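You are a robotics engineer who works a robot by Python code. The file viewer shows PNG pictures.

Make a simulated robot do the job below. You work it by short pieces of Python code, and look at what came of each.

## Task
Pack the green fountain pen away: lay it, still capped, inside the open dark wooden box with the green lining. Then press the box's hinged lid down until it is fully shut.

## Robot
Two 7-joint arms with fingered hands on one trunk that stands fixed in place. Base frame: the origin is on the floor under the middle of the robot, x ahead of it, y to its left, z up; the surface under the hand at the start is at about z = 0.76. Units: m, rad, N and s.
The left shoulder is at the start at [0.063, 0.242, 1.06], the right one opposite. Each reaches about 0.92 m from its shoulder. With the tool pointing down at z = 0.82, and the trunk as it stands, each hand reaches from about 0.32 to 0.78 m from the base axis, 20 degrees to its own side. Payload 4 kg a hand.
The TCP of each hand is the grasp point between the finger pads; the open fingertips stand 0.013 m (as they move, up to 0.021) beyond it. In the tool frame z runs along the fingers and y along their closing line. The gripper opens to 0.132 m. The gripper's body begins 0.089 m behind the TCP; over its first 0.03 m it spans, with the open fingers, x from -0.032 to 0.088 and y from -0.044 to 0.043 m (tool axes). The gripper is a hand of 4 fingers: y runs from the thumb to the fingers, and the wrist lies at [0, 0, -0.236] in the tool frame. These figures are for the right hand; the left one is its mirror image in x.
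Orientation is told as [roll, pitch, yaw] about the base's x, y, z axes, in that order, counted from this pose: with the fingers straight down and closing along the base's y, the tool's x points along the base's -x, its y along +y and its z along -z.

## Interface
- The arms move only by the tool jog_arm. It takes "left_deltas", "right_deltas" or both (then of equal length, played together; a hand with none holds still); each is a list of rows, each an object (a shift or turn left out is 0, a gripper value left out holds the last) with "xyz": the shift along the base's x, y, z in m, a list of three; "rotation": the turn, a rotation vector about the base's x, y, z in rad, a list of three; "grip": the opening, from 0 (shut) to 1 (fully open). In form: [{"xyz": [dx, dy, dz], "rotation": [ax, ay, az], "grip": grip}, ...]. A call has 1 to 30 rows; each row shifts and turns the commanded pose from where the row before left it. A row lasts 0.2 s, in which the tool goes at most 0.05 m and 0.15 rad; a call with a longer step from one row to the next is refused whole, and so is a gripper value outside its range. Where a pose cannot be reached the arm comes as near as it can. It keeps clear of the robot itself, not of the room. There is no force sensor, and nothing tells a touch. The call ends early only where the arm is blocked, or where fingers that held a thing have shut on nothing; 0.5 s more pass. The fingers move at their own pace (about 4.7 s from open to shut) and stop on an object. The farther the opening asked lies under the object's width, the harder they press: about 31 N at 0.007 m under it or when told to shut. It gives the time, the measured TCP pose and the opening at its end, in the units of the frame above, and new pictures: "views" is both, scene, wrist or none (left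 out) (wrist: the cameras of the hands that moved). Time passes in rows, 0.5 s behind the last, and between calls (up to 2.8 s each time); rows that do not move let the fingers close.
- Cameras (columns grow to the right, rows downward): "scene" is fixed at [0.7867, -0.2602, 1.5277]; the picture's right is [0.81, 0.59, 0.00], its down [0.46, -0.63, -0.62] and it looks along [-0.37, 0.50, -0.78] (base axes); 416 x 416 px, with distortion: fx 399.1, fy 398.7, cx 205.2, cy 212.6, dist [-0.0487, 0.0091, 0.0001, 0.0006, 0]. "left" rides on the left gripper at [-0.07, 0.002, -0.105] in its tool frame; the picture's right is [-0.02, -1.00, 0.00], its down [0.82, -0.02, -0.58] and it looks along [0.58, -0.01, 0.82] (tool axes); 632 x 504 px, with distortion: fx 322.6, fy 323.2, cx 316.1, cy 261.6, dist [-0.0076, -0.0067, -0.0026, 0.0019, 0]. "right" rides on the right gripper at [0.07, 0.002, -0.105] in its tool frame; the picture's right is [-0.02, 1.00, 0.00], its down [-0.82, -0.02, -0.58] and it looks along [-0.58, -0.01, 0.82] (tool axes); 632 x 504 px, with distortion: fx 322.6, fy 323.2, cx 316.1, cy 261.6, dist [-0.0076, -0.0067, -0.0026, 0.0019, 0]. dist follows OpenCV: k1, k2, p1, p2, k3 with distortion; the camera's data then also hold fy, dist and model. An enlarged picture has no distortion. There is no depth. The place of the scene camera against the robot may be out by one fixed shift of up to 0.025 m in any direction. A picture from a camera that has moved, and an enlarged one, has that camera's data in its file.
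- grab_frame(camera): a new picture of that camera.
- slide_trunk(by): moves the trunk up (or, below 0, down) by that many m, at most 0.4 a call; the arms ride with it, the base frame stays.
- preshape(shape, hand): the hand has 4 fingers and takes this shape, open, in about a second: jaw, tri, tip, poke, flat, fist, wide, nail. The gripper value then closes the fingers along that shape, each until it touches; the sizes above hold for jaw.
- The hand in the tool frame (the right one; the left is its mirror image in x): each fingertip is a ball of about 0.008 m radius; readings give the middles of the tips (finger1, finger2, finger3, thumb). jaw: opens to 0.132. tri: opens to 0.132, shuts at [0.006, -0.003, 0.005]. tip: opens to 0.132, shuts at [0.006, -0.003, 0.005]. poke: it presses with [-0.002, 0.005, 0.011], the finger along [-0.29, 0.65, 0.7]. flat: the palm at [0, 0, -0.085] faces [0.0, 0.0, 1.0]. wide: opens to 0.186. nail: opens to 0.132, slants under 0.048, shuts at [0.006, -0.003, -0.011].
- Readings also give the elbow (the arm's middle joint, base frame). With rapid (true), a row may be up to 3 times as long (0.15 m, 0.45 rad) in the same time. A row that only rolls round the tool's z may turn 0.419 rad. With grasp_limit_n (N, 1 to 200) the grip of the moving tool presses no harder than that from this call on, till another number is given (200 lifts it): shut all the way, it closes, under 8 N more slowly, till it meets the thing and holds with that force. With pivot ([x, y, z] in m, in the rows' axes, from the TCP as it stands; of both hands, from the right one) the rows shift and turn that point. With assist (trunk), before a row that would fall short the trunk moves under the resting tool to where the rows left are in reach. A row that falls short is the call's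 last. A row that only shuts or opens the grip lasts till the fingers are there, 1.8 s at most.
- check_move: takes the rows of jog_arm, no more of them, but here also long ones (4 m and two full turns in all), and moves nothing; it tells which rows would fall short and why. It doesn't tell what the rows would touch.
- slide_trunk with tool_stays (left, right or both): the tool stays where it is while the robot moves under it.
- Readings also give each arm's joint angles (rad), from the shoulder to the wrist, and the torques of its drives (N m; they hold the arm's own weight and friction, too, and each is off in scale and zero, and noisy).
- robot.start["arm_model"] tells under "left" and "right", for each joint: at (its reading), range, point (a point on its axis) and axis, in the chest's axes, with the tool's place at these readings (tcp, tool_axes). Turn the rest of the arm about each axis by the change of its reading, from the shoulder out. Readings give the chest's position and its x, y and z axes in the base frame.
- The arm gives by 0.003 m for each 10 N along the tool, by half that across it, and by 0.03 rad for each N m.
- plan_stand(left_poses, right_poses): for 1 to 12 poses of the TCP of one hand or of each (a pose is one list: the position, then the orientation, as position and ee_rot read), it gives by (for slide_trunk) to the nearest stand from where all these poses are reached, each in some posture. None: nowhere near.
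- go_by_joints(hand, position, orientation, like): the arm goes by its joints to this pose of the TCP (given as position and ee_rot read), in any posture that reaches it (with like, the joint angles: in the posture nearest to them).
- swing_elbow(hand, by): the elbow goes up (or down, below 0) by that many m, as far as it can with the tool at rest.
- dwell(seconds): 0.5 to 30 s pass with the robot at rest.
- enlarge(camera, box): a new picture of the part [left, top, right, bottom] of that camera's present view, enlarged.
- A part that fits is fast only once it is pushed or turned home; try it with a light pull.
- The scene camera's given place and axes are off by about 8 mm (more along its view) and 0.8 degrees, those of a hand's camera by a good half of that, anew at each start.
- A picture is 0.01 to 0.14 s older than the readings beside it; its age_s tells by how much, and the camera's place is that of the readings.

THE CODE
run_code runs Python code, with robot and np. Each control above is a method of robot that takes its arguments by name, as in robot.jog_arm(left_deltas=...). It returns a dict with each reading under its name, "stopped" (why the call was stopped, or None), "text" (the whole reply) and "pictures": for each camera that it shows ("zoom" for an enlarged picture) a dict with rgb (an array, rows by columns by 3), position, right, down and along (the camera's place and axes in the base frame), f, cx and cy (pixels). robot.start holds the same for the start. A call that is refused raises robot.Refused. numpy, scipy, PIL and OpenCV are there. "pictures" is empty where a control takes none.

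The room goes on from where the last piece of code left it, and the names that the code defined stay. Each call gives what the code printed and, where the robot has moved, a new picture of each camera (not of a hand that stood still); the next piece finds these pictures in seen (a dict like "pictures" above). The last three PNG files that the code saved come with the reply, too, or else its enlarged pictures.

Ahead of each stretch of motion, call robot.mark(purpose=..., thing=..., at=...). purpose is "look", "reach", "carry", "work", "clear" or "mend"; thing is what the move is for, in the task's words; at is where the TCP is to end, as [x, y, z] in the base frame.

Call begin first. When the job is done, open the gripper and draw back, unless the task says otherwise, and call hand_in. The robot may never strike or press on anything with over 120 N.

Request:
begin()

```text
The code runs in /workdir/runs/start0.
time: 0.0
left_position: [0.4554, 0.4658, 1.0575]
left_ee_rot: [0.001, 0.001, 0.0]
left_gripper_width: 0.1321
left_shape: jaw
left_fingertips: [[-0.0185, 0.0744, 0.0056], [0.0173, 0.0747, 0.0052], [0.0183, -0.0741, 0.0057], [-0.0182, -0.0743, 0.0052]]
left_joint angles: [2.433, 1.232, -1.77, 1.641, -1.299, 2.011, -1.124]
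left_joint torques: [16.13, -8.46, 7.14, -1.33, 0.13, -0.24, 0.11]
left_elbow: [0.1791, 0.5687, 1.1501]
right_position: [0.5521, -0.0327, 1.0035]
right_ee_rot: [0.0, 0.003, 0.0]
right_gripper_width: 0.1323
right_shape: jaw
right_fingertips: [[0.0175, 0.0743, 0.0056], [-0.0181, 0.0745, 0.005], [-0.0181, -0.0741, 0.0058], [0.0183, -0.0741, 0.0048]]
right_joint angles: [1.82, 0.229, -1.157, 1.395, 1.58, -2.011, -0.387]
right_joint torques: [17.11, -0.54, 6.64, -0.2, 0.1, -0.06, -0.02]
right_elbow: [0.4126, -0.2965, 1.1015]
trunk travel left (down, up): [-0.289, 0.467]
chest position: [0.0444, 0.0008, 1.0613]
chest axes: [[0.9862, 0.0004, -0.1658], [-0.0004, 1.0, -0.0001], [0.1658, 0.0001, 0.9862]]
at 0 s; pictures: scene, right, left
```

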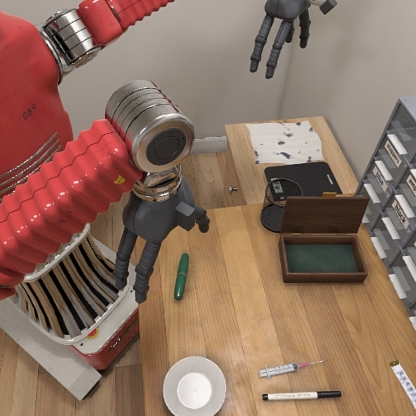

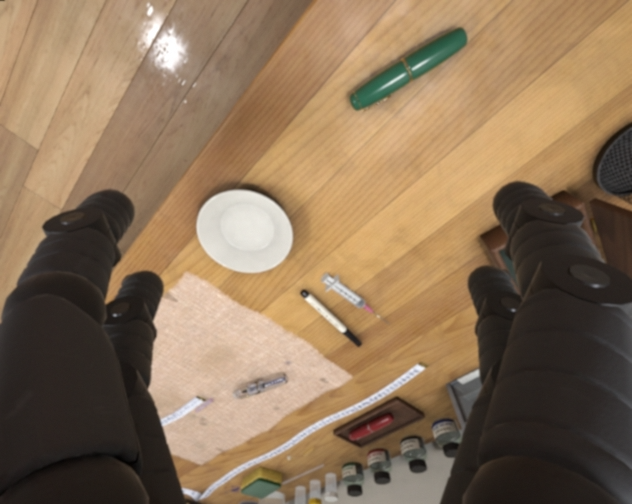

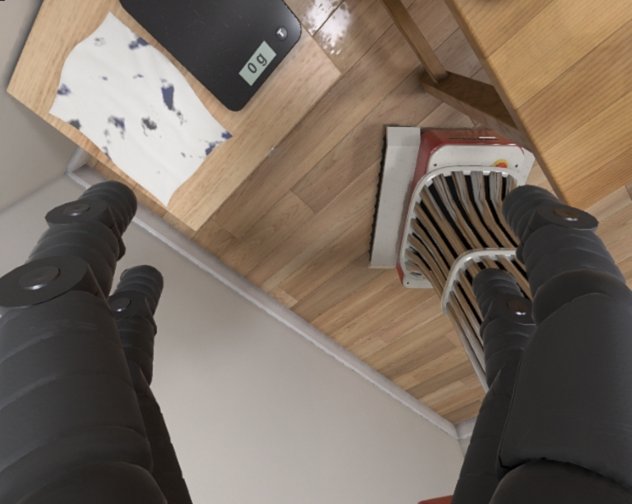

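```python
from PIL import Image
import json
s=robot.start
print({k:(v if k not in('pictures','text') else None) for k,v in s.items()})
for k,p in s['pictures'].items():
    print(k,{a:(b if a!='rgb' else b.shape) for a,b in p.items()})
z1=robot.enlarge(camera='scene',box=[250,170,390,310])
z2=robot.enlarge(camera='scene',box=[140,235,220,315])
for z,n in((z1,'z1'),(z2,'z2')):
    p=z['pictures']['zoom'];print({a:(b if a!='rgb' else b.shape) for a,b in p.items()})
    Image.fromarray(p['rgb']).save(n+'.png')
Image.fromarray(s['pictures']['scene']['rgb']).resize((1248,1248),Image.BICUBIC).save('sc.png')
```

```text
{'stopped': None, 'text': None, 'time': 0.0, 'left_position': [0.4554, 0.4658, 1.0575], 'left_ee_rot': [0.001, 0.001, 0.0], 'left_gripper_width': 0.1321, 'left_shape': 'jaw', 'left_fingertips': [[-0.0185, 0.0744, 0.0056], [0.0173, 0.0747, 0.0052], [0.0183, -0.0741, 0.0057], [-0.0182, -0.0743, 0.0052]], 'left_joint angles': [2.433, 1.232, -1.77, 1.641, -1.299, 2.011, -1.124], 'left_joint torques': [16.13, -8.46, 7.14, -1.33, 0.13, -0.24, 0.11], 'left_elbow': [0.1791, 0.5687, 1.1501], 'right_position': [0.5521, -0.0327, 1.0035], 'right_ee_rot': [0.0, 0.003, 0.0], 'right_gripper_width': 0.1323, 'right_shape': 'jaw', 'right_fingertips': [[0.0175, 0.0743, 0.0056], [-0.0181, 0.0745, 0.005], [-0.0181, -0.0741, 0.0058], [0.0183, -0.0741, 0.0048]], 'right_joint angles': [1.82, 0.229, -1.157, 1.395, 1.58, -2.011, -0.387], 'right_joint torques': [17.11, -0.54, 6.64, -0.2, 0.1, -0.06, -0.02], 'right_elbow': [0.4126, -0.2965, 1.1015], 'trunk travel left (down, up)': [-0.289, 0.467], 'chest position': [0.0444, 0.0008, 1.0613], 'chest axes': [[0.9862, 0.0004, -0.1658], [-0.0004, 1.0, -0.0001], [0.1658, 0.0001, 0.9862]], 'pictures': None, 'arm_model': {'left': {'at': [2.43369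, 1.2322, -1.77029, 1.63991, -1.29835, 2.01097, -1.12434], 'range': [[-1.15192, 2.96706], [-0.40143, 2.56563], [-2.56563, 2.56563], [0.03491, 2.51327], [-2.86234, 2.86234], [-2.00713, 2.00713], [-3.00197, 3.00197]], 'point': [[0.0187, 0.1704, 0.0014], [0.0187, 0.2423, 0.0014], [0.0416, 0.3424, 0.0282], [0.1181, 0.5658, 0.1084], [0.2031, 0.5534, 0.1754], [0.3661, 0.4669, 0.2987], [0.3752, 0.4669, 0.2445]], 'axis': [[0.0, -1.0, -0.0001], [-0.7604, 0.0, 0.6495], [-0.2157, -0.9432, -0.2526], [0.6239, 0.0658, -0.7787], [-0.7344, 0.3899, -0.5555], [0.4251, 0.9023, 0.0713], [-0.1658, 0.0001, 0.9862]], 'slides': [False, False, False, False, False, False, False], 'tcp': [0.4053, 0.4668, 0.0656], 'tool_axes': [[-0.9862, -0.0009, -0.1658], [-0.0008, 1.0, -0.0003], [0.1658, -0.0001, -0.9862]]}, 'right': {'at': [1.82073, 0.22934, -1.15785, 1.39487, 1.57952, -2.01062, -0.38659], 'range': [[-1.15192, 2.96706], [-0.40143, 2.56563], [-2.56563, 2.56563], [0.03491, 2.51327], [-2.86234, 2.86234], [-2.00713, 2.00713], [-3.00197, 3.00197]], 'point': [[0.0187, -0.1705, 0.0013], [0.0187, -0.2425, 0.0013], [0.1188, -0.2666, 0.027], [0.3554, -0.2954, 0.1004], [0.4112, -0.2195, 0.1551], [0.4702, -0.0334, 0.2608], [0.4793, -0.0335, 0.2065]], 'axis': [[0.0, -1.0, -0.0001], [0.2483, 0.0001, -0.9687], [0.9433, -0.2274, 0.2418], [-0.3159, -0.3908, 0.8646], [0.2657, 0.8383, 0.476], [0.9136, -0.3766, 0.1534], [0.1655, -0.0004, -0.9862]], 'slides': [False, False, False, False, False, False, False], 'tcp': [0.5093, -0.0335, 0.0277], 'tool_axes': [[-0.9862, -0.0005, -0.1655], [-0.0004, 1.0, -0.0005], [0.1655, -0.0004, -0.9862]]}}}
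scene {'position': array([ 0.7867, -0.2602,  1.5277]), 'right': array([0.8059, 0.592 , 0.    ]), 'down': array([ 0.4643, -0.6321, -0.6203]), 'along': array([-0.3672,  0.4999, -0.7843]), 'f': 399.1, 'cx': 205.2, 'cy': 212.6, 'fy': 398.7, 'dist': array([-0.0487,  0.0091,  0.0001,  0.0006,  0.    ]), 'model': 'radial', 'age_s': 0.044, 'rgb': (416, 416, 3)}
right {'position': array([ 0.4851, -0.0307,  1.1074]), 'right': array([0.026 , 0.9997, 0.0011]), 'down': array([ 0.8168, -0.0218,  0.5765]), 'along': array([ 0.5763, -0.0142, -0.8171]), 'f': 322.6, 'cx': 316.1, 'cy': 261.6, 'fy': 323.2, 'dist': array([-0.0076, -0.0067, -0.0026,  0.0019,  0.    ]), 'model': 'radial', 'age_s': 0.038, 'rgb': (504, 632, 3)}
left {'position': array([0.5246, 0.4686, 1.1629]), 'right': array([ 0.0278, -0.9996,  0.0017]), 'down': array([-0.8152, -0.0217,  0.5786]), 'along': array([-0.5784, -0.0175, -0.8156]), 'f': 322.6, 'cx': 316.1, 'cy': 261.6, 'fy': 323.2, 'dist': array([-0.0076, -0.0067, -0.0026,  0.0019,  0.    ]), 'model': 'radial', 'age_s': 0.036, 'rgb': (504, 632, 3)}
{'position': array([ 0.7867, -0.2602,  1.5277]), 'right': array([0.8059, 0.592 , 0.    ]), 'down': array([ 0.4643, -0.6321, -0.6203]), 'along': array([-0.3672,  0.4999, -0.7843]), 'f': 1167.3, 'cx': -131.1, 'cy': 126.6, 'age_s': 0.044, 'rgb': (416, 416, 3)}
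{'position': array([ 0.7867, -0.2602,  1.5277]), 'right': array([0.8059, 0.592 , 0.    ]), 'down': array([ 0.4643, -0.6321, -0.6203]), 'along': array([-0.3672,  0.4999, -0.7843]), 'f': 2060.1, 'cx': 338.8, 'cy': -115.7, 'age_s': 0.044, 'rgb': (416, 416, 3)}
at 0 s; pictures: z1.png, z2.png, sc.png
```

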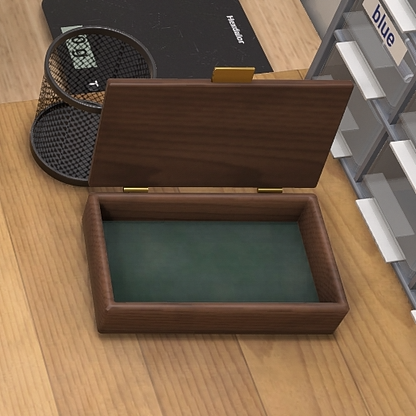

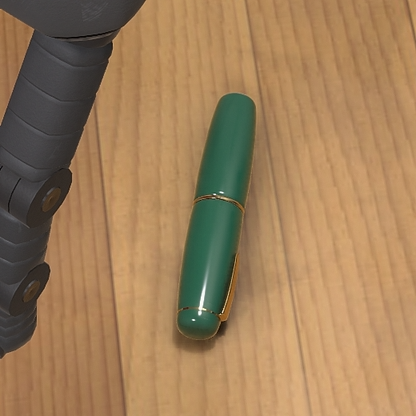

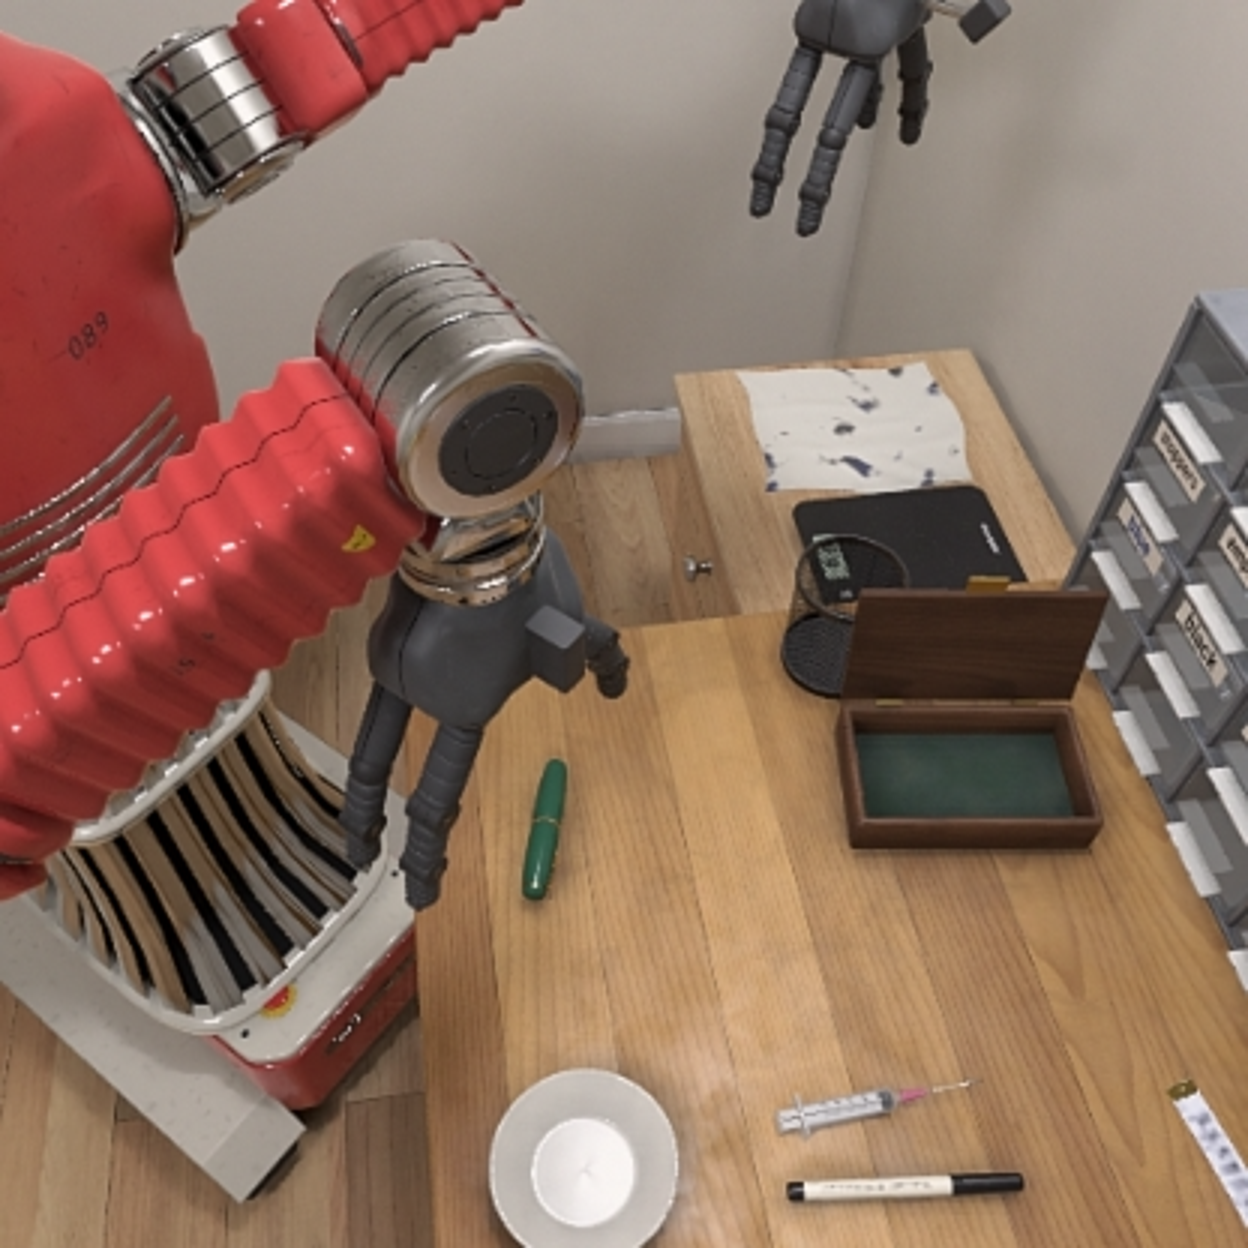

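```python
import cv2
from PIL import ImageDraw
def ray(p,u,v):
    f=p['f'];fy=p.get('fy',f)
    if p.get('dist') is not None:
        K=np.array([[f,0,p['cx']],[0,fy,p['cy']],[0,0,1]])
        x,y=cv2.undistortPoints(np.array([[[u,v]]],float),K,np.array(p['dist'],float))[0,0]
    else: x=(u-p['cx'])/f;y=(v-p['cy'])/fy
    d=np.array(p['right'])*x+np.array(p['down'])*y+np.array(p['along'])
    return np.array(p['position']),d/np.linalg.norm(d)
def onz(p,u,v,z):
    o,d=ray(p,u,v);return o+d*(z-o[2])/d[2]
def proj(p,X):
    X=np.array(X,float)-p['position'];c=np.array([X@p['right'],X@p['down'],X@p['along']])
    f=p['f'];fy=p.get('fy',f)
    K=np.array([[f,0,p['cx']],[0,fy,p['cy']],[0,0,1]])
    D=np.array(p['dist'],float) if p.get('dist') is not None else np.zeros(5)
    return cv2.projectPoints(c.reshape(1,3),np.zeros(3),np.zeros(3),K,D)[0].ravel()
def tri(*rs):
    A=np.zeros((3,3));b=np.zeros(3)
    for o,d in rs:
        M=np.eye(3)-np.outer(d,d);A+=M;b+=M@o
    X=np.linalg.solve(A,b)
    return X,[np.linalg.norm(np.cross(X-o,d)) for o,d in rs]
np.set_printoptions(precision=4,suppress=True)
S=s['pictures']['scene'];R0=s['pictures']['right'];L0=s['pictures']['left']
Z1=z1['pictures']['zoom'];Z2=z2['pictures']['zoom']
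z3=robot.enlarge(camera='right',box=[330,0,490,128]);Z3=z3['pictures']['zoom']
z4=robot.enlarge(camera='right',box=[452,120,632,320]);Z4=z4['pictures']['zoom']
Image.fromarray(Z3['rgb']).save('z3.png');Image.fromarray(Z4['rgb']).save('z4.png')
print(Z3['rgb'].shape,Z4['rgb'].shape)
print('cam',proj(S,R0['position'])*3,'tcp',proj(S,s['right_position'])*3)
for t in s['right_fingertips']:
    print(proj(S,np.array(s['right_position'])+np.array(t)*[-1,1,-1])*3, proj(R0,np.array(s['right_position'])+np.array(t)*[-1,1,-1]))
for t in s['left_fingertips']:
    print(proj(S,np.array(s['left_position'])+np.array(t)*[-1,1,-1])*3)
print(tri(ray(Z2,237,97),ray(R0,465,36)),tri(ray(Z2,196,330),ray(R0,353,102)))
for n,(u,v) in dict(fl=(97,311),fr=(349,311),bl=(89,194),br=(316,194)).items(): print(n,onz(Z1,u,v,0.80))
for n,(u,v) in dict(fl=(98,333),fr=(335,333)).items(): print(n,onz(Z1,u,v,0.76))
```

```text
(504, 632, 3) (504, 632, 3)
cam [384.918  585.3691] tcp [509.1689 779.4362]
[571.0902 675.5801] [518.6915 194.2464]
[623.5891 706.0666] [491.711  273.4838]
[441.1321 911.3669] [146.3511 279.6008]
[385.0435 869.7252] [112.6967 203.425 ]
[911.6533 163.2392]
[869.731  147.5584]
[765.5157 236.7276]
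[810.9242 254.3759]
(array([0.4891, 0.0762, 0.8247]), [np.float64(0.0003899451293059086), np.float64(0.00038994512930599635)]) (array([ 0.5328, -0.0028,  0.8016]), [np.float64(0.0029858273297785547), np.float64(0.0029858273297785416)])
fl [0.6742 0.1652 0.8   ]
fr [0.8177 0.2706 0.8   ]
bl [0.6195 0.25   0.8   ]
br [0.7586 0.3522 0.8   ]
fl [0.6777 0.1729 0.76  ]
fr [0.8182 0.2761 0.76  ]
at 0 s; pictures: z3.png, z4.png
```

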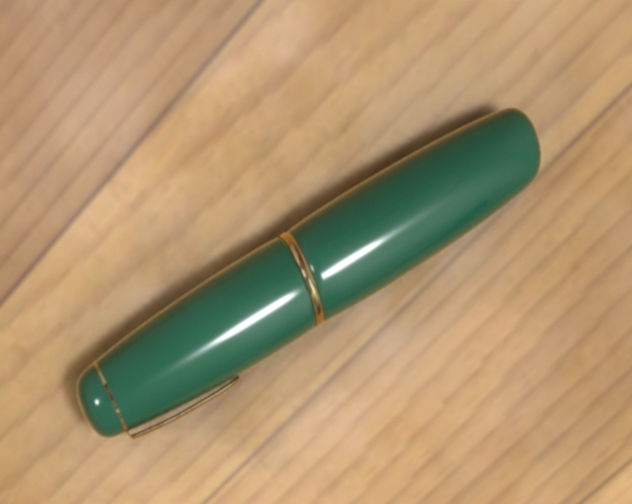

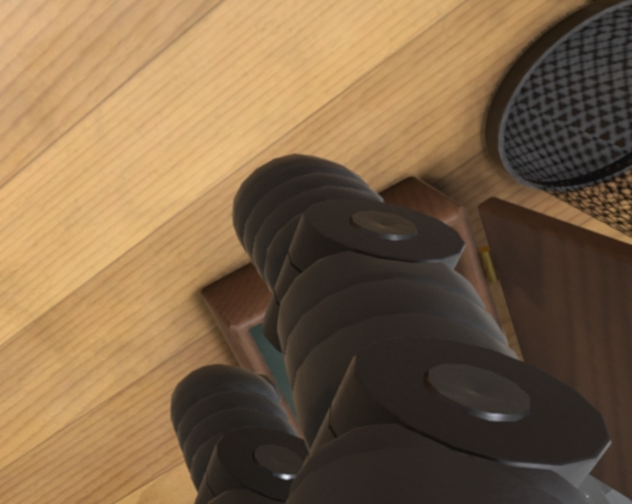

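```python
def enl(cam,box,name=None,scale=2):
    z=robot.enlarge(camera=cam,box=box)['pictures']['zoom']
    if name:
        im=Image.fromarray(z['rgb']);im.resize((im.width*scale,im.height*scale),Image.BICUBIC).save(name)
    return z
Z5=enl('scene',[100,170,240,310],'z5.png')
Z6=enl('scene',[240,0,340,100],'z6.png')
Z7=enl('scene',[150,280,416,416],'z7.png')
for t in s['right_fingertips']:
    print(proj(Z5,np.array(s['right_position'])+np.array(t)*[-1,1,-1])*2)
for t in s['left_fingertips']:
    print(proj(Z6,np.array(s['left_position'])+np.array(t)*[-1,1,-1])*2)
print(proj(Z5,R0['position'])*2,proj(Z5,R0['position']+[0.14,0,0])*2,proj(Z6,L0['position'])*2)
```

```text
[538.0207 327.2088]
[641.3143 387.251 ]
[281.0006 793.4939]
[170.1954 711.2424]
[524.7669 455.9912]
[411.2358 413.817 ]
[127.9816 659.493 ]
[250.303  707.0694]
[170.7614 149.3209] [651.9292 442.7173] [669.8449 212.2966]
at 0 s; pictures: z5.png, z6.png, z7.png
```

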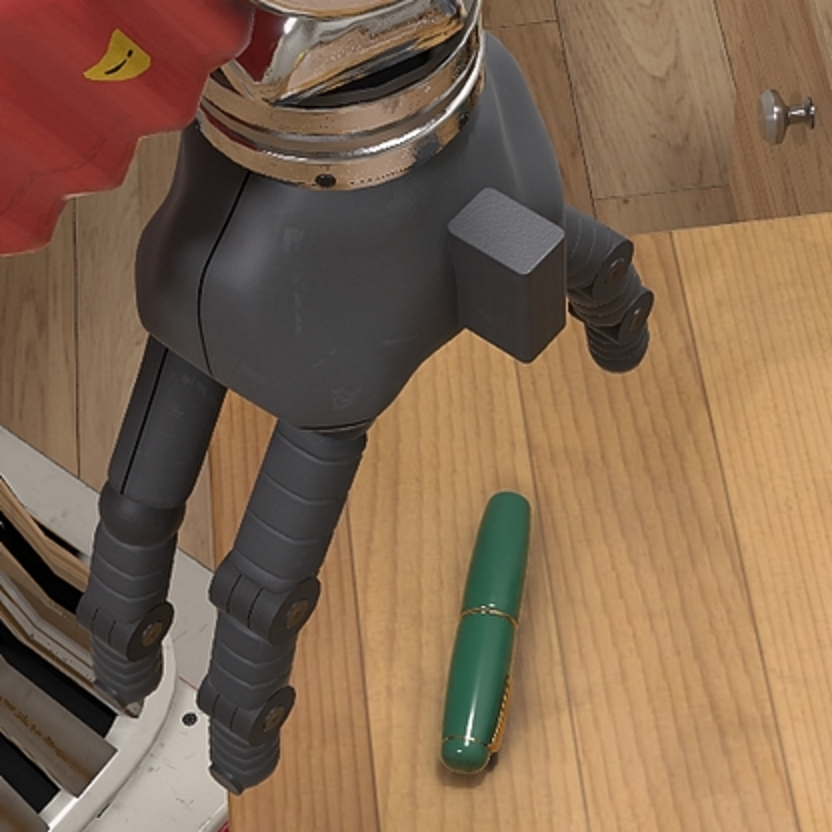

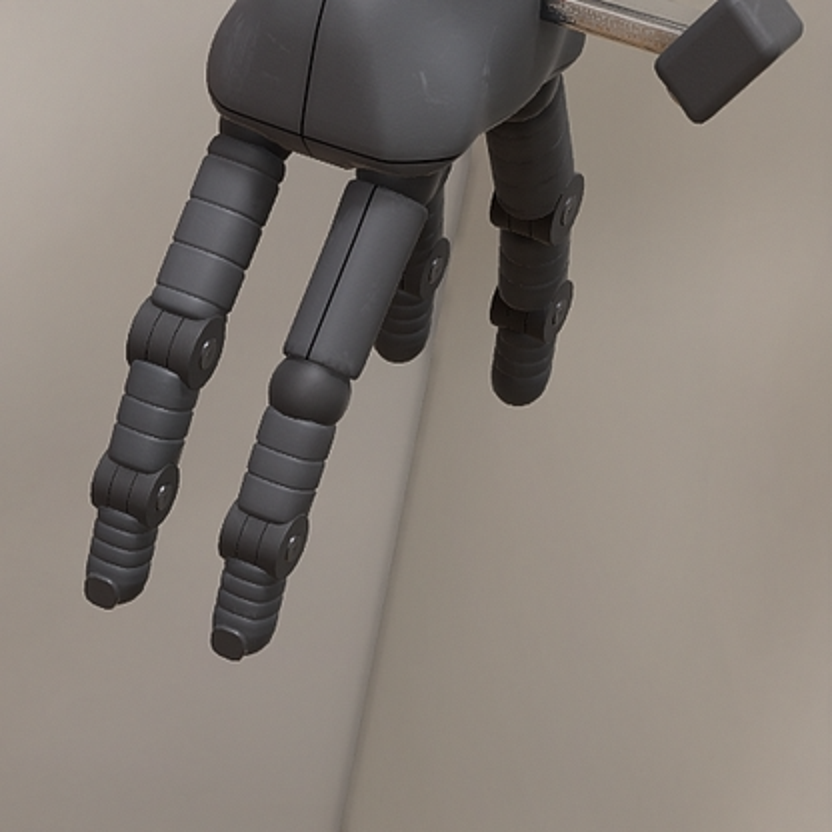

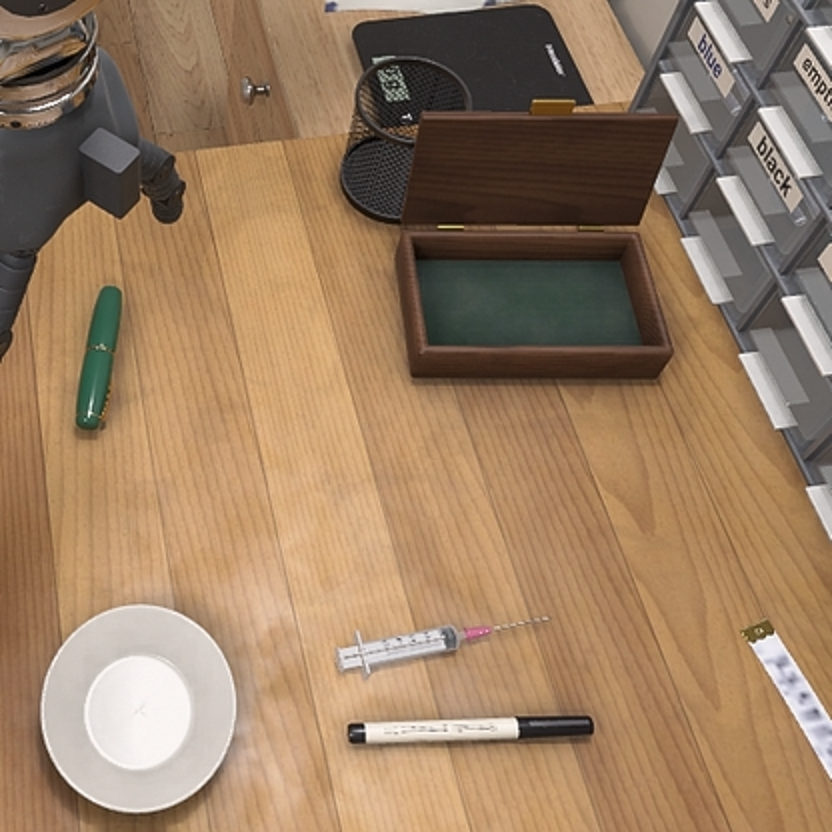

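```python
Z8=enl('right',[280,255,440,383],'z8.png')
Z9=enl('scene',[250,330,416,416],'z9.png',3)
Z10=enl('left',[0,0,350,280],'z10.png')
```

```text
at 0 s; pictures: z8.png, z9.png, z10.png
```

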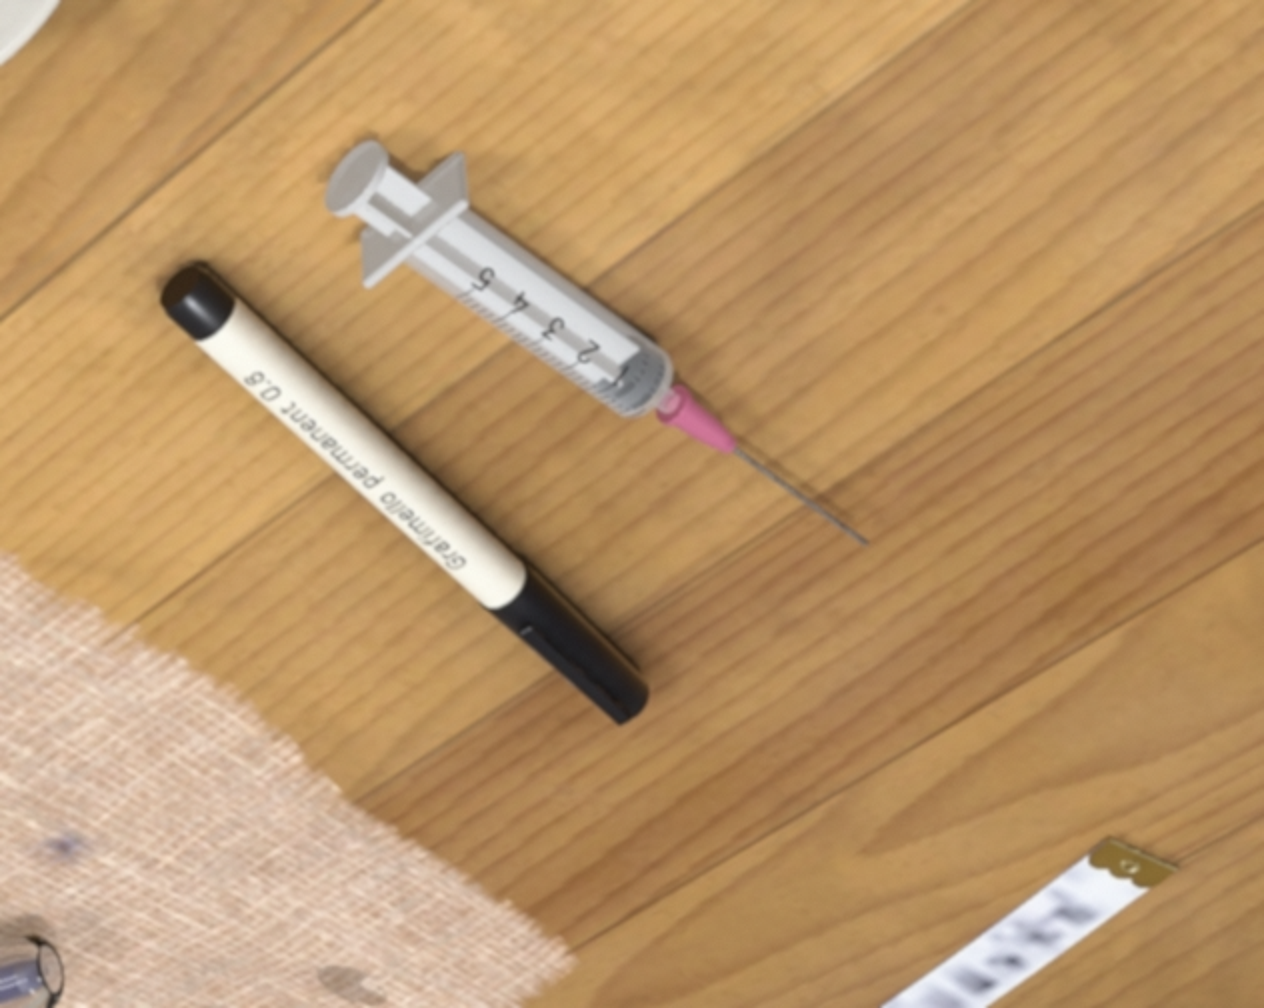

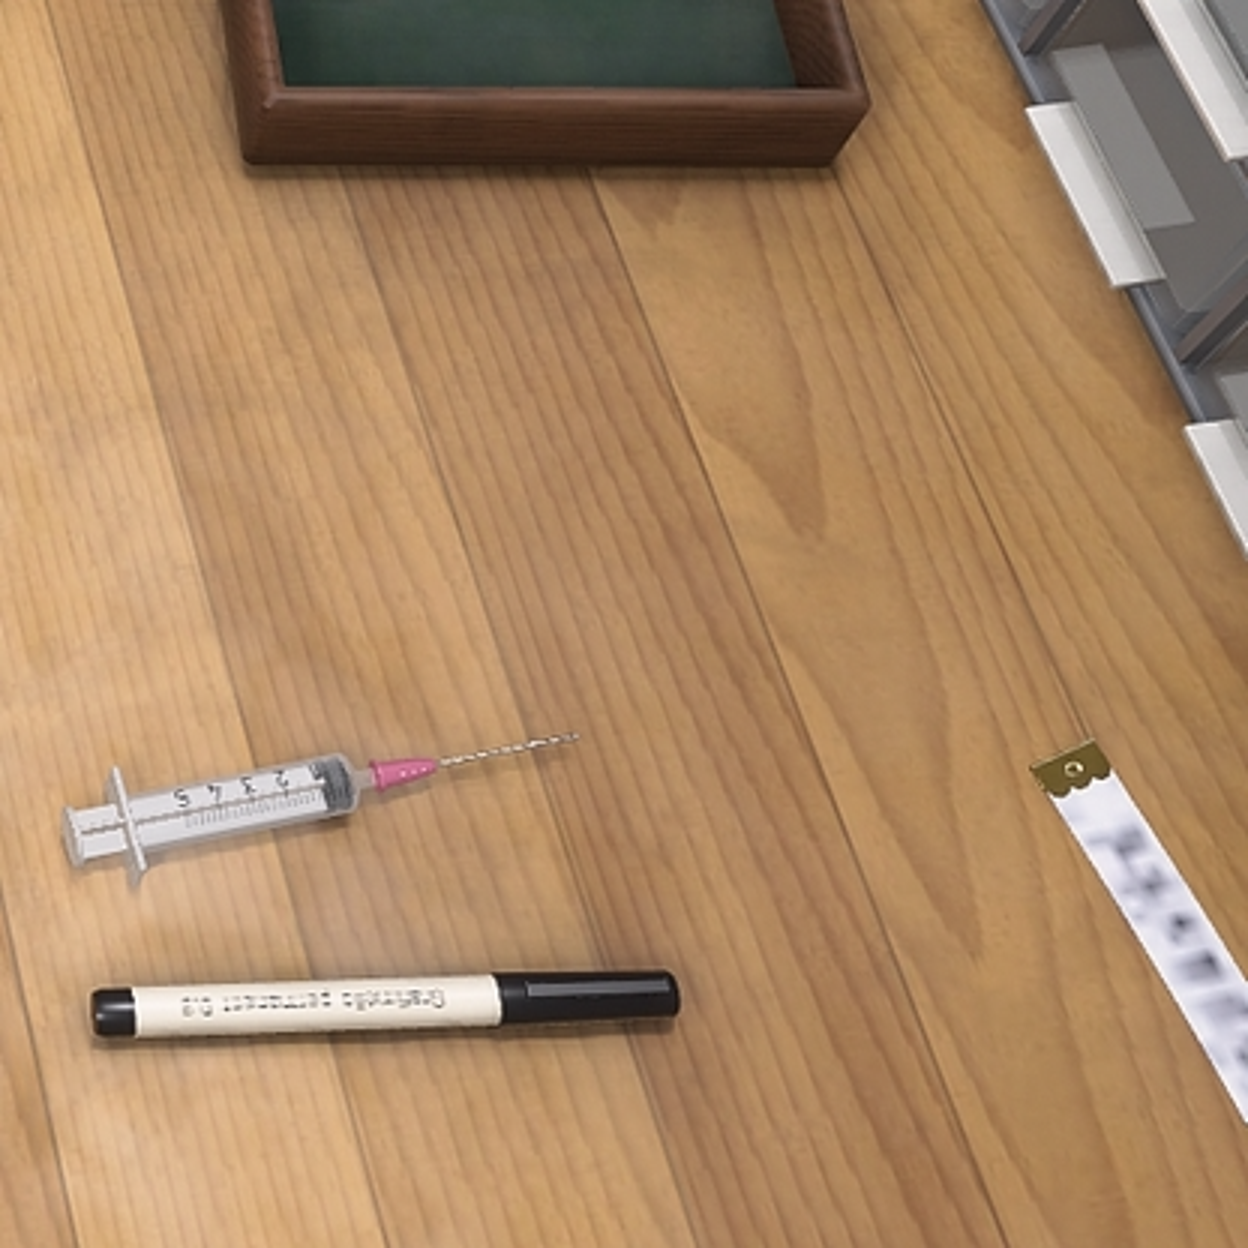

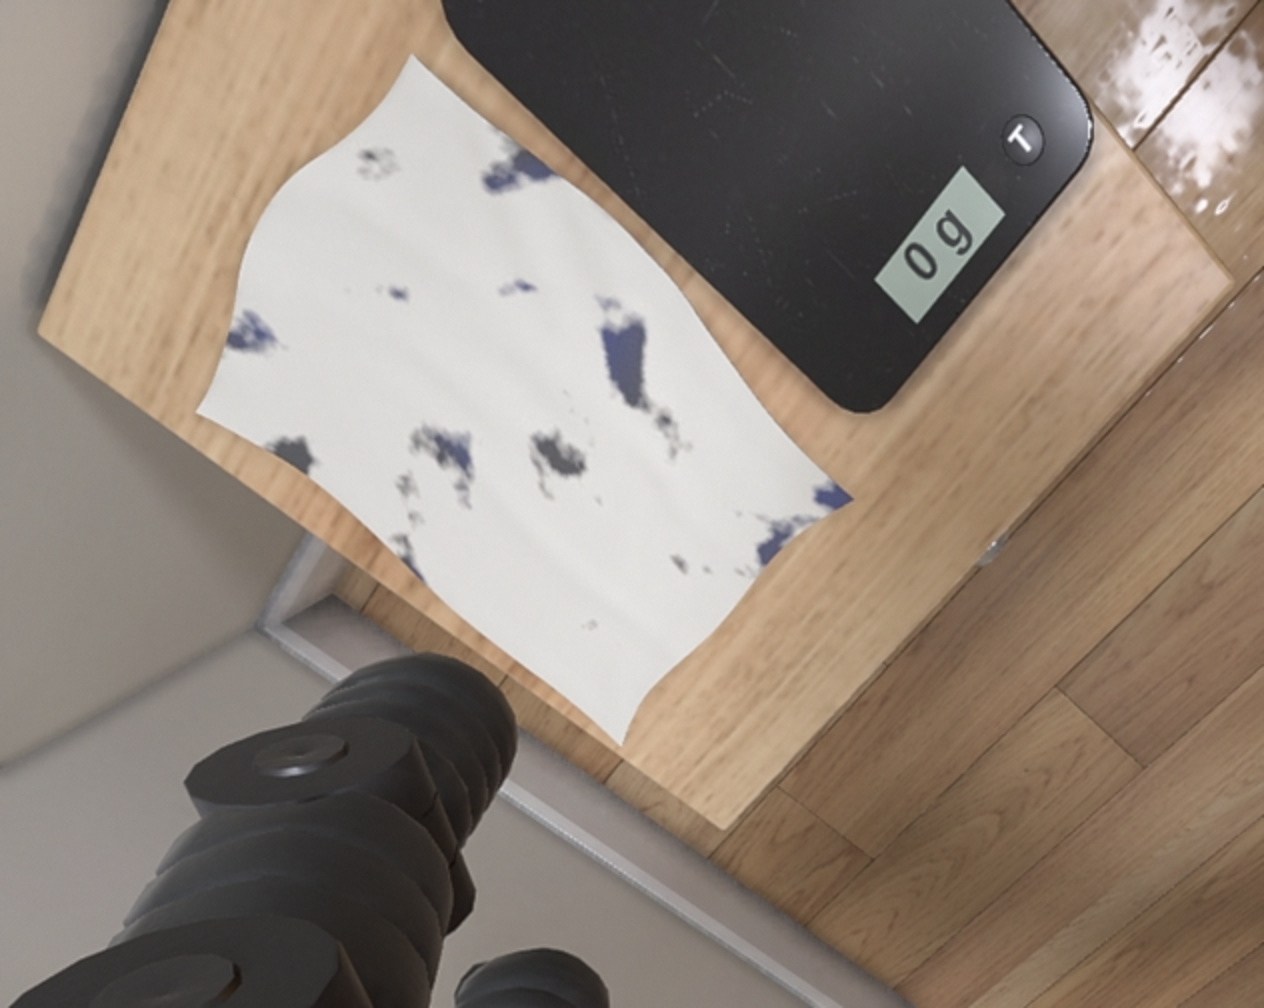

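```python
Z11=enl('scene',[215,100,365,250],'z11.png',3)
Z12=enl('scene',[265,180,380,295],'z12.png',3)
Z13=enl('right',[472,110,632,290],'z13.png',2)
```

```text
at 0 s; pictures: z11.png, z12.png, z13.png
```

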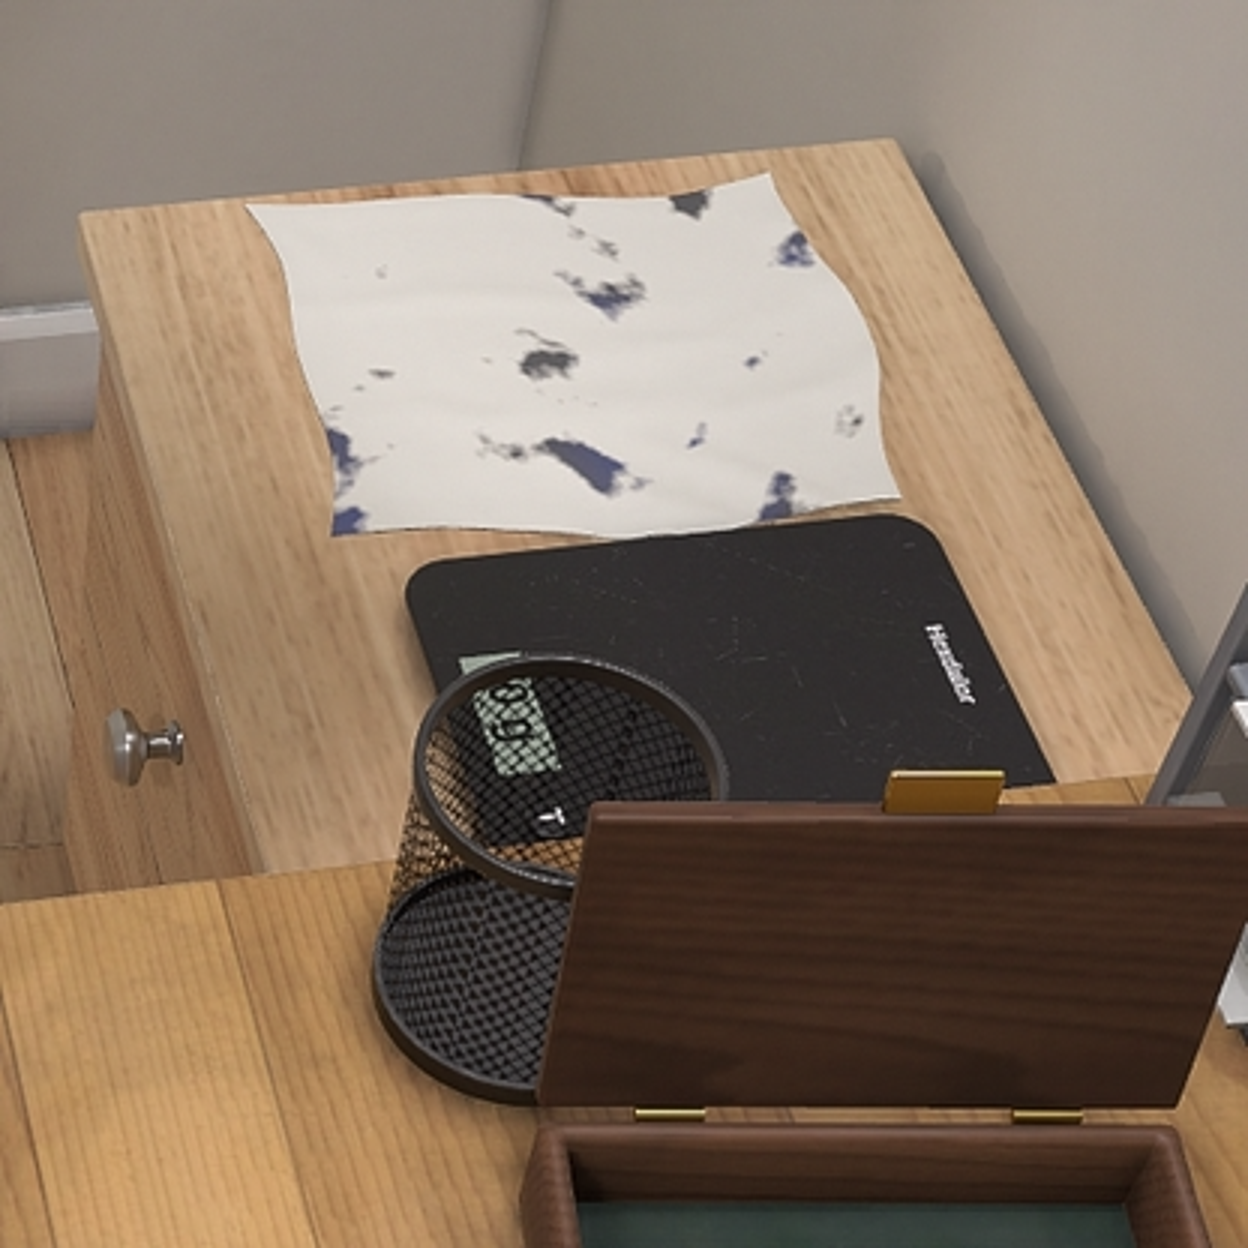

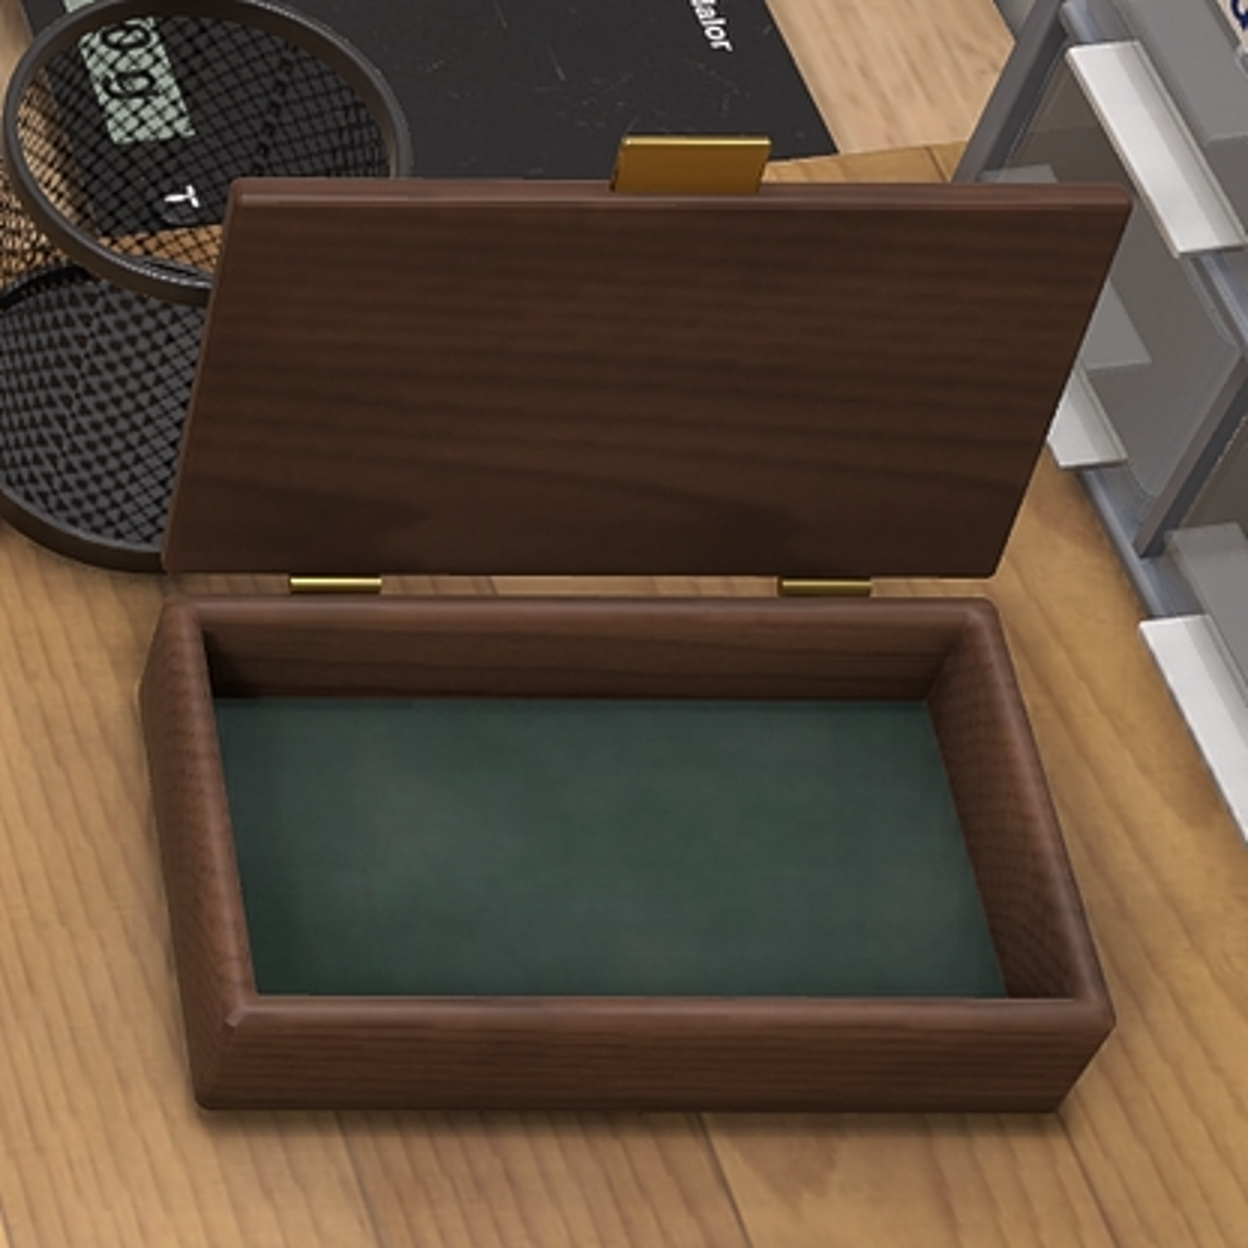

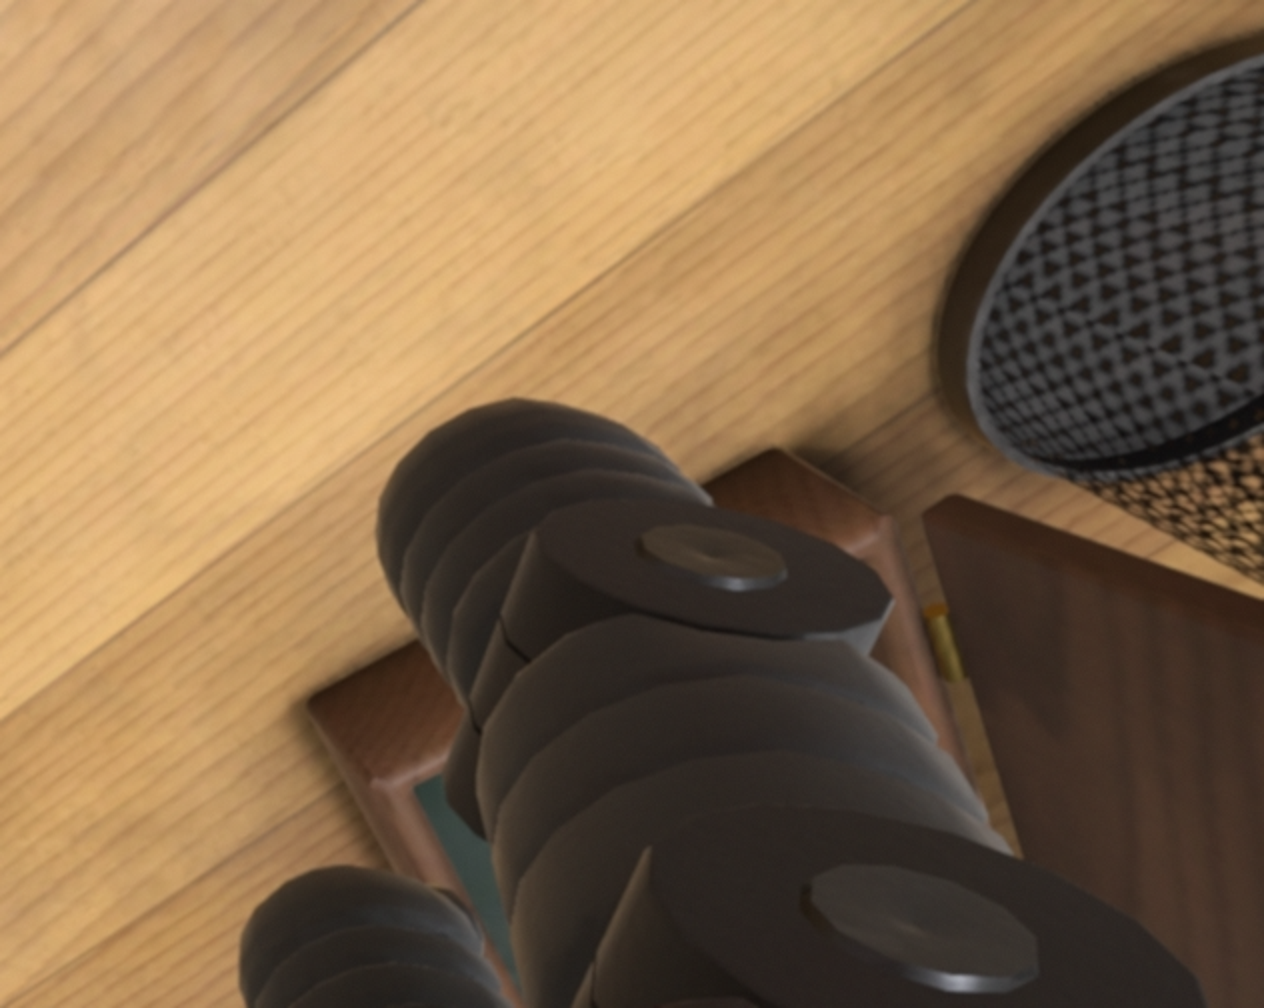

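```python
from scipy.optimize import least_squares
from scipy.spatial.transform import Rotation as Rot
def draw_ball(dr,p,C,r,k,col):
    o=np.array(p['position']);d=C-o;d/=np.linalg.norm(d)
    a=np.cross(d,[0.3,0.5,0.1]);a/=np.linalg.norm(a);b=np.cross(d,a)
    pts=[tuple((proj(p,C+r*(a*np.cos(t)+b*np.sin(t)))+0.5)*k-0.5) for t in np.linspace(0,2*np.pi,40)]
    dr.line(pts,fill=col)
T0=np.diag([-1.,1,-1])
def toolR(e): return Rot.from_euler('xyz',e).as_matrix()@T0
def corr(p,x,Rt=np.eye(3)):
    q=dict(p);Rm=Rot.from_rotvec(Rt@x[3:]).as_matrix()
    q['position']=np.array(p['position'])+Rt@x[:3]
    for k in('right','down','along'): q[k]=Rm@np.array(p[k])
    return q
RtR=toolR(s['right_ee_rot']);RtL=toolR(s['left_ee_rot'])
def O(cam,p,u,v,k=1,sig=1.,Rt=None):
    if Rt is None: Rt={'S':np.eye(3),'R':RtR,'L':RtL}[cam]
    return (cam,p,np.array([(u+.5)/k-.5,(v+.5)/k-.5]),sig/k,Rt)
rt=[np.array(s['right_position'])+RtR@t for t in s['right_fingertips']]
lt=[np.array(s['left_position'])+RtL@t for t in s['left_fingertips']]
known=[(rt[1],O('S',Z5,618,343,2,4)),(rt[2],O('S',Z5,244,757,2,4)),(rt[3],O('S',Z5,127,677,2,4)),
(lt[0],O('S',Z6,521,378,2,4)),(lt[1],O('S',Z6,401,335,2,4)),(lt[2],O('S',Z6,117,577,2,4)),(lt[3],O('S',Z6,244,628,2,4)),
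(rt[0],O('R',R0,518,205,1,3)),(rt[1],O('R',R0,488,286,1,3)),(rt[2],O('R',R0,143,291,1,3)),(rt[3],O('R',R0,109,214,1,3)),
(lt[0],O('L',L0,112,205,1,3)),(lt[1],O('L',L0,143,285,1,3)),(lt[2],O('L',L0,493,288,1,3)),(lt[3],O('L',L0,528,209,1,3))]
pts={
'needle':[O('S',Z9,578,737,3,3),O('R',Z8,868,544,2,3)],
'hub':[O('S',Z9,438,766,3,3),O('R',Z8,735,448,2,3)],
'five':[O('S',Z9,182,798,3,3),O('R',Z8,484,279,2,3)],
'two':[O('S',Z9,281,779,3,3),O('R',Z8,588,351,2,3)],
'tape':[O('S',Z9,1073,769,3,3),O('R',Z8,1130,866,2,3)],
'tapeA':[O('S',Z9,1031,767,3,3),O('R',Z8,1109,838,2,3)],
'tapeB':[O('S',Z9,1093,737,3,3),O('R',Z8,1178,869,2,3)],
'clip':[O('S',Z9,526,989,3,4),O('R',Z8,526,631,2,4)],
'hinge':[O('S',Z12,290,584,3,4),O('R',Z13,935,610,2,4)],
'hinge2':[O('S',Z12,381,584,3,4),O('R',Z13,956,677,2,5)],
'boxfl':[O('S',Z12,236,1016,3,6),O('R',Z13,378,784,2,6)],
'boxflb':[O('S',Z12,199,1106,3,6),O('R',Z13,308,702,2,6)],
'ring':[O('S',Z2,219,206,1,2),O('R',Z3,302,279,1,3)],
'penclip':[O('S',Z2,226,320,1,2),O('R',Z3,133,436,1,3)],
'pA':[O('S',Z11,247,205,3,3),O('L',Z10,622,745,2,3)],
'pB':[O('S',Z11,769,173,3,3),O('L',Z10,197,411,2,3)],
'pC':[O('S',Z11,901,498,3,3),O('L',Z10,412,54,2,3)],
'pD':[O('S',Z11,332,535,3,3),O('L',Z10,853,499,2,3)],
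'tA':[O('S',Z11,80,214,3,3),O('L',Z10,724,829,2,3)],
'tB':[O('S',Z11,893,138,3,3),O('L',Z10,38,332,2,3)],
'T':[O('S',Z11,552,818,3,3),O('L',Z10,1021,138,2,3)],
'dot':[O('S',Z11,752,361,3,3),O('L',Z10,399,294,2,3)],
}
def BA(known,pts):
    names=list(pts)
    X0=[tri(*[ray(o[1],*o[2]) for o in pts[n]])[0] for n in names]
    ci={'S':0,'R':6,'L':12}
    pri=np.array([.016]*3+[.012]*3+([.004]*3+[.007]*3)*2)
    def res(x):
        r=list(x[:18]/pri)
        def e(X,o):
            c=ci[o[0]];return (proj(corr(o[1],x[c:c+6],o[4]),X)-o[2])/o[3]
        for X,o in known:r+=list(e(X,o))
        for i,n in enumerate(names):
            for o in pts[n]: r+=list(e(x[18+3*i:21+3*i],o))
        return np.array(r)
    sol=least_squares(res,np.r_[np.zeros(18),np.ravel(X0)],x_scale=0.01)
    cov=np.linalg.inv(sol.jac.T@sol.jac);sd=np.sqrt(np.diag(cov))
    x=sol.x
    print('cost',2*sol.cost,len(sol.fun)-len(x));print(x[:18].reshape(3,6));print(sd[:18].reshape(3,6))
    P={}
    for i,n in enumerate(names):P[n]=x[18+3*i:21+3*i];print(n,P[n],sd[18+3*i:21+3*i])
    print(np.round(sol.fun,1))
    return x[:6],x[6:12],x[12:18],P
xS,xR,xL,P=BA(known,pts)
```

```text
cost 19.787525654146226 52
[[-0.0052  0.0036 -0.0225  0.0037 -0.0149 -0.0025]
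 [ 0.0033  0.0007  0.0032  0.0004 -0.0016 -0.005 ]
 [-0.0006  0.0006  0.006   0.0024  0.0059  0.0098]]
[[0.0028 0.0016 0.0038 0.0038 0.005  0.0019]
 [0.0009 0.0008 0.0009 0.0036 0.0054 0.0032]
 [0.0009 0.001  0.0009 0.0046 0.0051 0.0037]]
needle [0.8343 0.0718 0.7692] [0.0022 0.0016 0.0035]
hub [0.8094 0.0449 0.7687] [0.0021 0.0014 0.0033]
five [ 0.7622 -0.0022  0.7756] [0.0019 0.001  0.003 ]
two [0.7795 0.0163 0.775 ] [0.0019 0.0011 0.0031]
tape [0.9379 0.1399 0.7647] [0.0029 0.0023 0.0041]
tapeA [0.9293 0.1343 0.764 ] [0.0029 0.0023 0.0041]
tapeB [0.9392 0.1505 0.7647] [0.0029 0.0024 0.0042]
clip [0.8492 0.0077 0.7761] [0.0024 0.0013 0.0034]
hinge [0.6492 0.2606 0.7986] [0.0013 0.0028 0.0035]
hinge2 [0.664  0.2715 0.7988] [0.0013 0.0029 0.0037]
boxfl [0.6885 0.1674 0.7965] [0.0016 0.0023 0.0037]
boxflb [0.6881 0.1658 0.764 ] [0.0017 0.0024 0.0042]
ring [0.5107 0.0499 0.7737] [0.0013 0.0014 0.0038]
penclip [0.543  0.0137 0.7712] [0.0012 0.0011 0.0033]
pA [0.2316 0.763  0.5646] [0.0044 0.0056 0.0068]
pB [0.4058 0.9236 0.564 ] [0.0041 0.0094 0.0093]
pC [0.5444 0.7714 0.5627] [0.0028 0.005  0.0059]
pD [0.3693 0.6125 0.5629] [0.0031 0.0035 0.0049]
tA [0.174  0.7172 0.5608] [0.0045 0.005  0.0064]
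tB [0.4382 0.9844 0.5605] [0.0041 0.0114 0.0104]
T [0.5203 0.5186 0.5823] [0.0025 0.0025 0.0037]
dot [0.457  0.8087 0.5629] [0.0032 0.006  0.0069]
[-0.3  0.2 -1.4  0.3 -1.2 -0.2  0.8  0.2  0.8  0.1 -0.2 -0.7 -0.2  0.1
  1.5  0.3  0.8  1.4  0.3  0.2 -0.2  0.6  0.3 -0.8 -0.1  0.   0.9 -0.2
 -0.6  0.3 -1.  -0.1 -0.2  0.7  0.6 -0.5  0.  -0.7 -0.1  0.1  0.4 -0.4
 -0.4 -0.8 -0.1 -0.2 -0.   0.6  0.2 -0.2 -0.2 -0.1  0.3 -0.3 -0.3 -0.1
 -0.   0.   0.   0.  -0.1  0.1  0.1  0.  -0.1  0.1  0.1  0.  -0.2  0.3
  0.2  0.1 -0.2  0.3  0.3  0.1 -0.   0.   0.   0.   0.1 -0.2 -0.1 -0.
  0.  -0.2 -0.1 -0.  -0.1  0.2  0.2  0.1  0.2 -0.3 -0.3 -0.1 -0.2  0.1
  0.2  0.1  0.3 -0.2 -0.3 -0.1 -0.1 -0.  -0.  -0.1 -0.2 -0.  -0.1 -0.1
  0.  -0.   0.   0.   0.2  0.1  0.1  0.3  0.1  0.1  0.   0.1 -0.2  0.
 -0.1 -0.1  0.4  0.1  0.2  0.4 -0.1 -0.  -0.  -0.1]
at 0 s; pictures: none, as the robot has not moved
```

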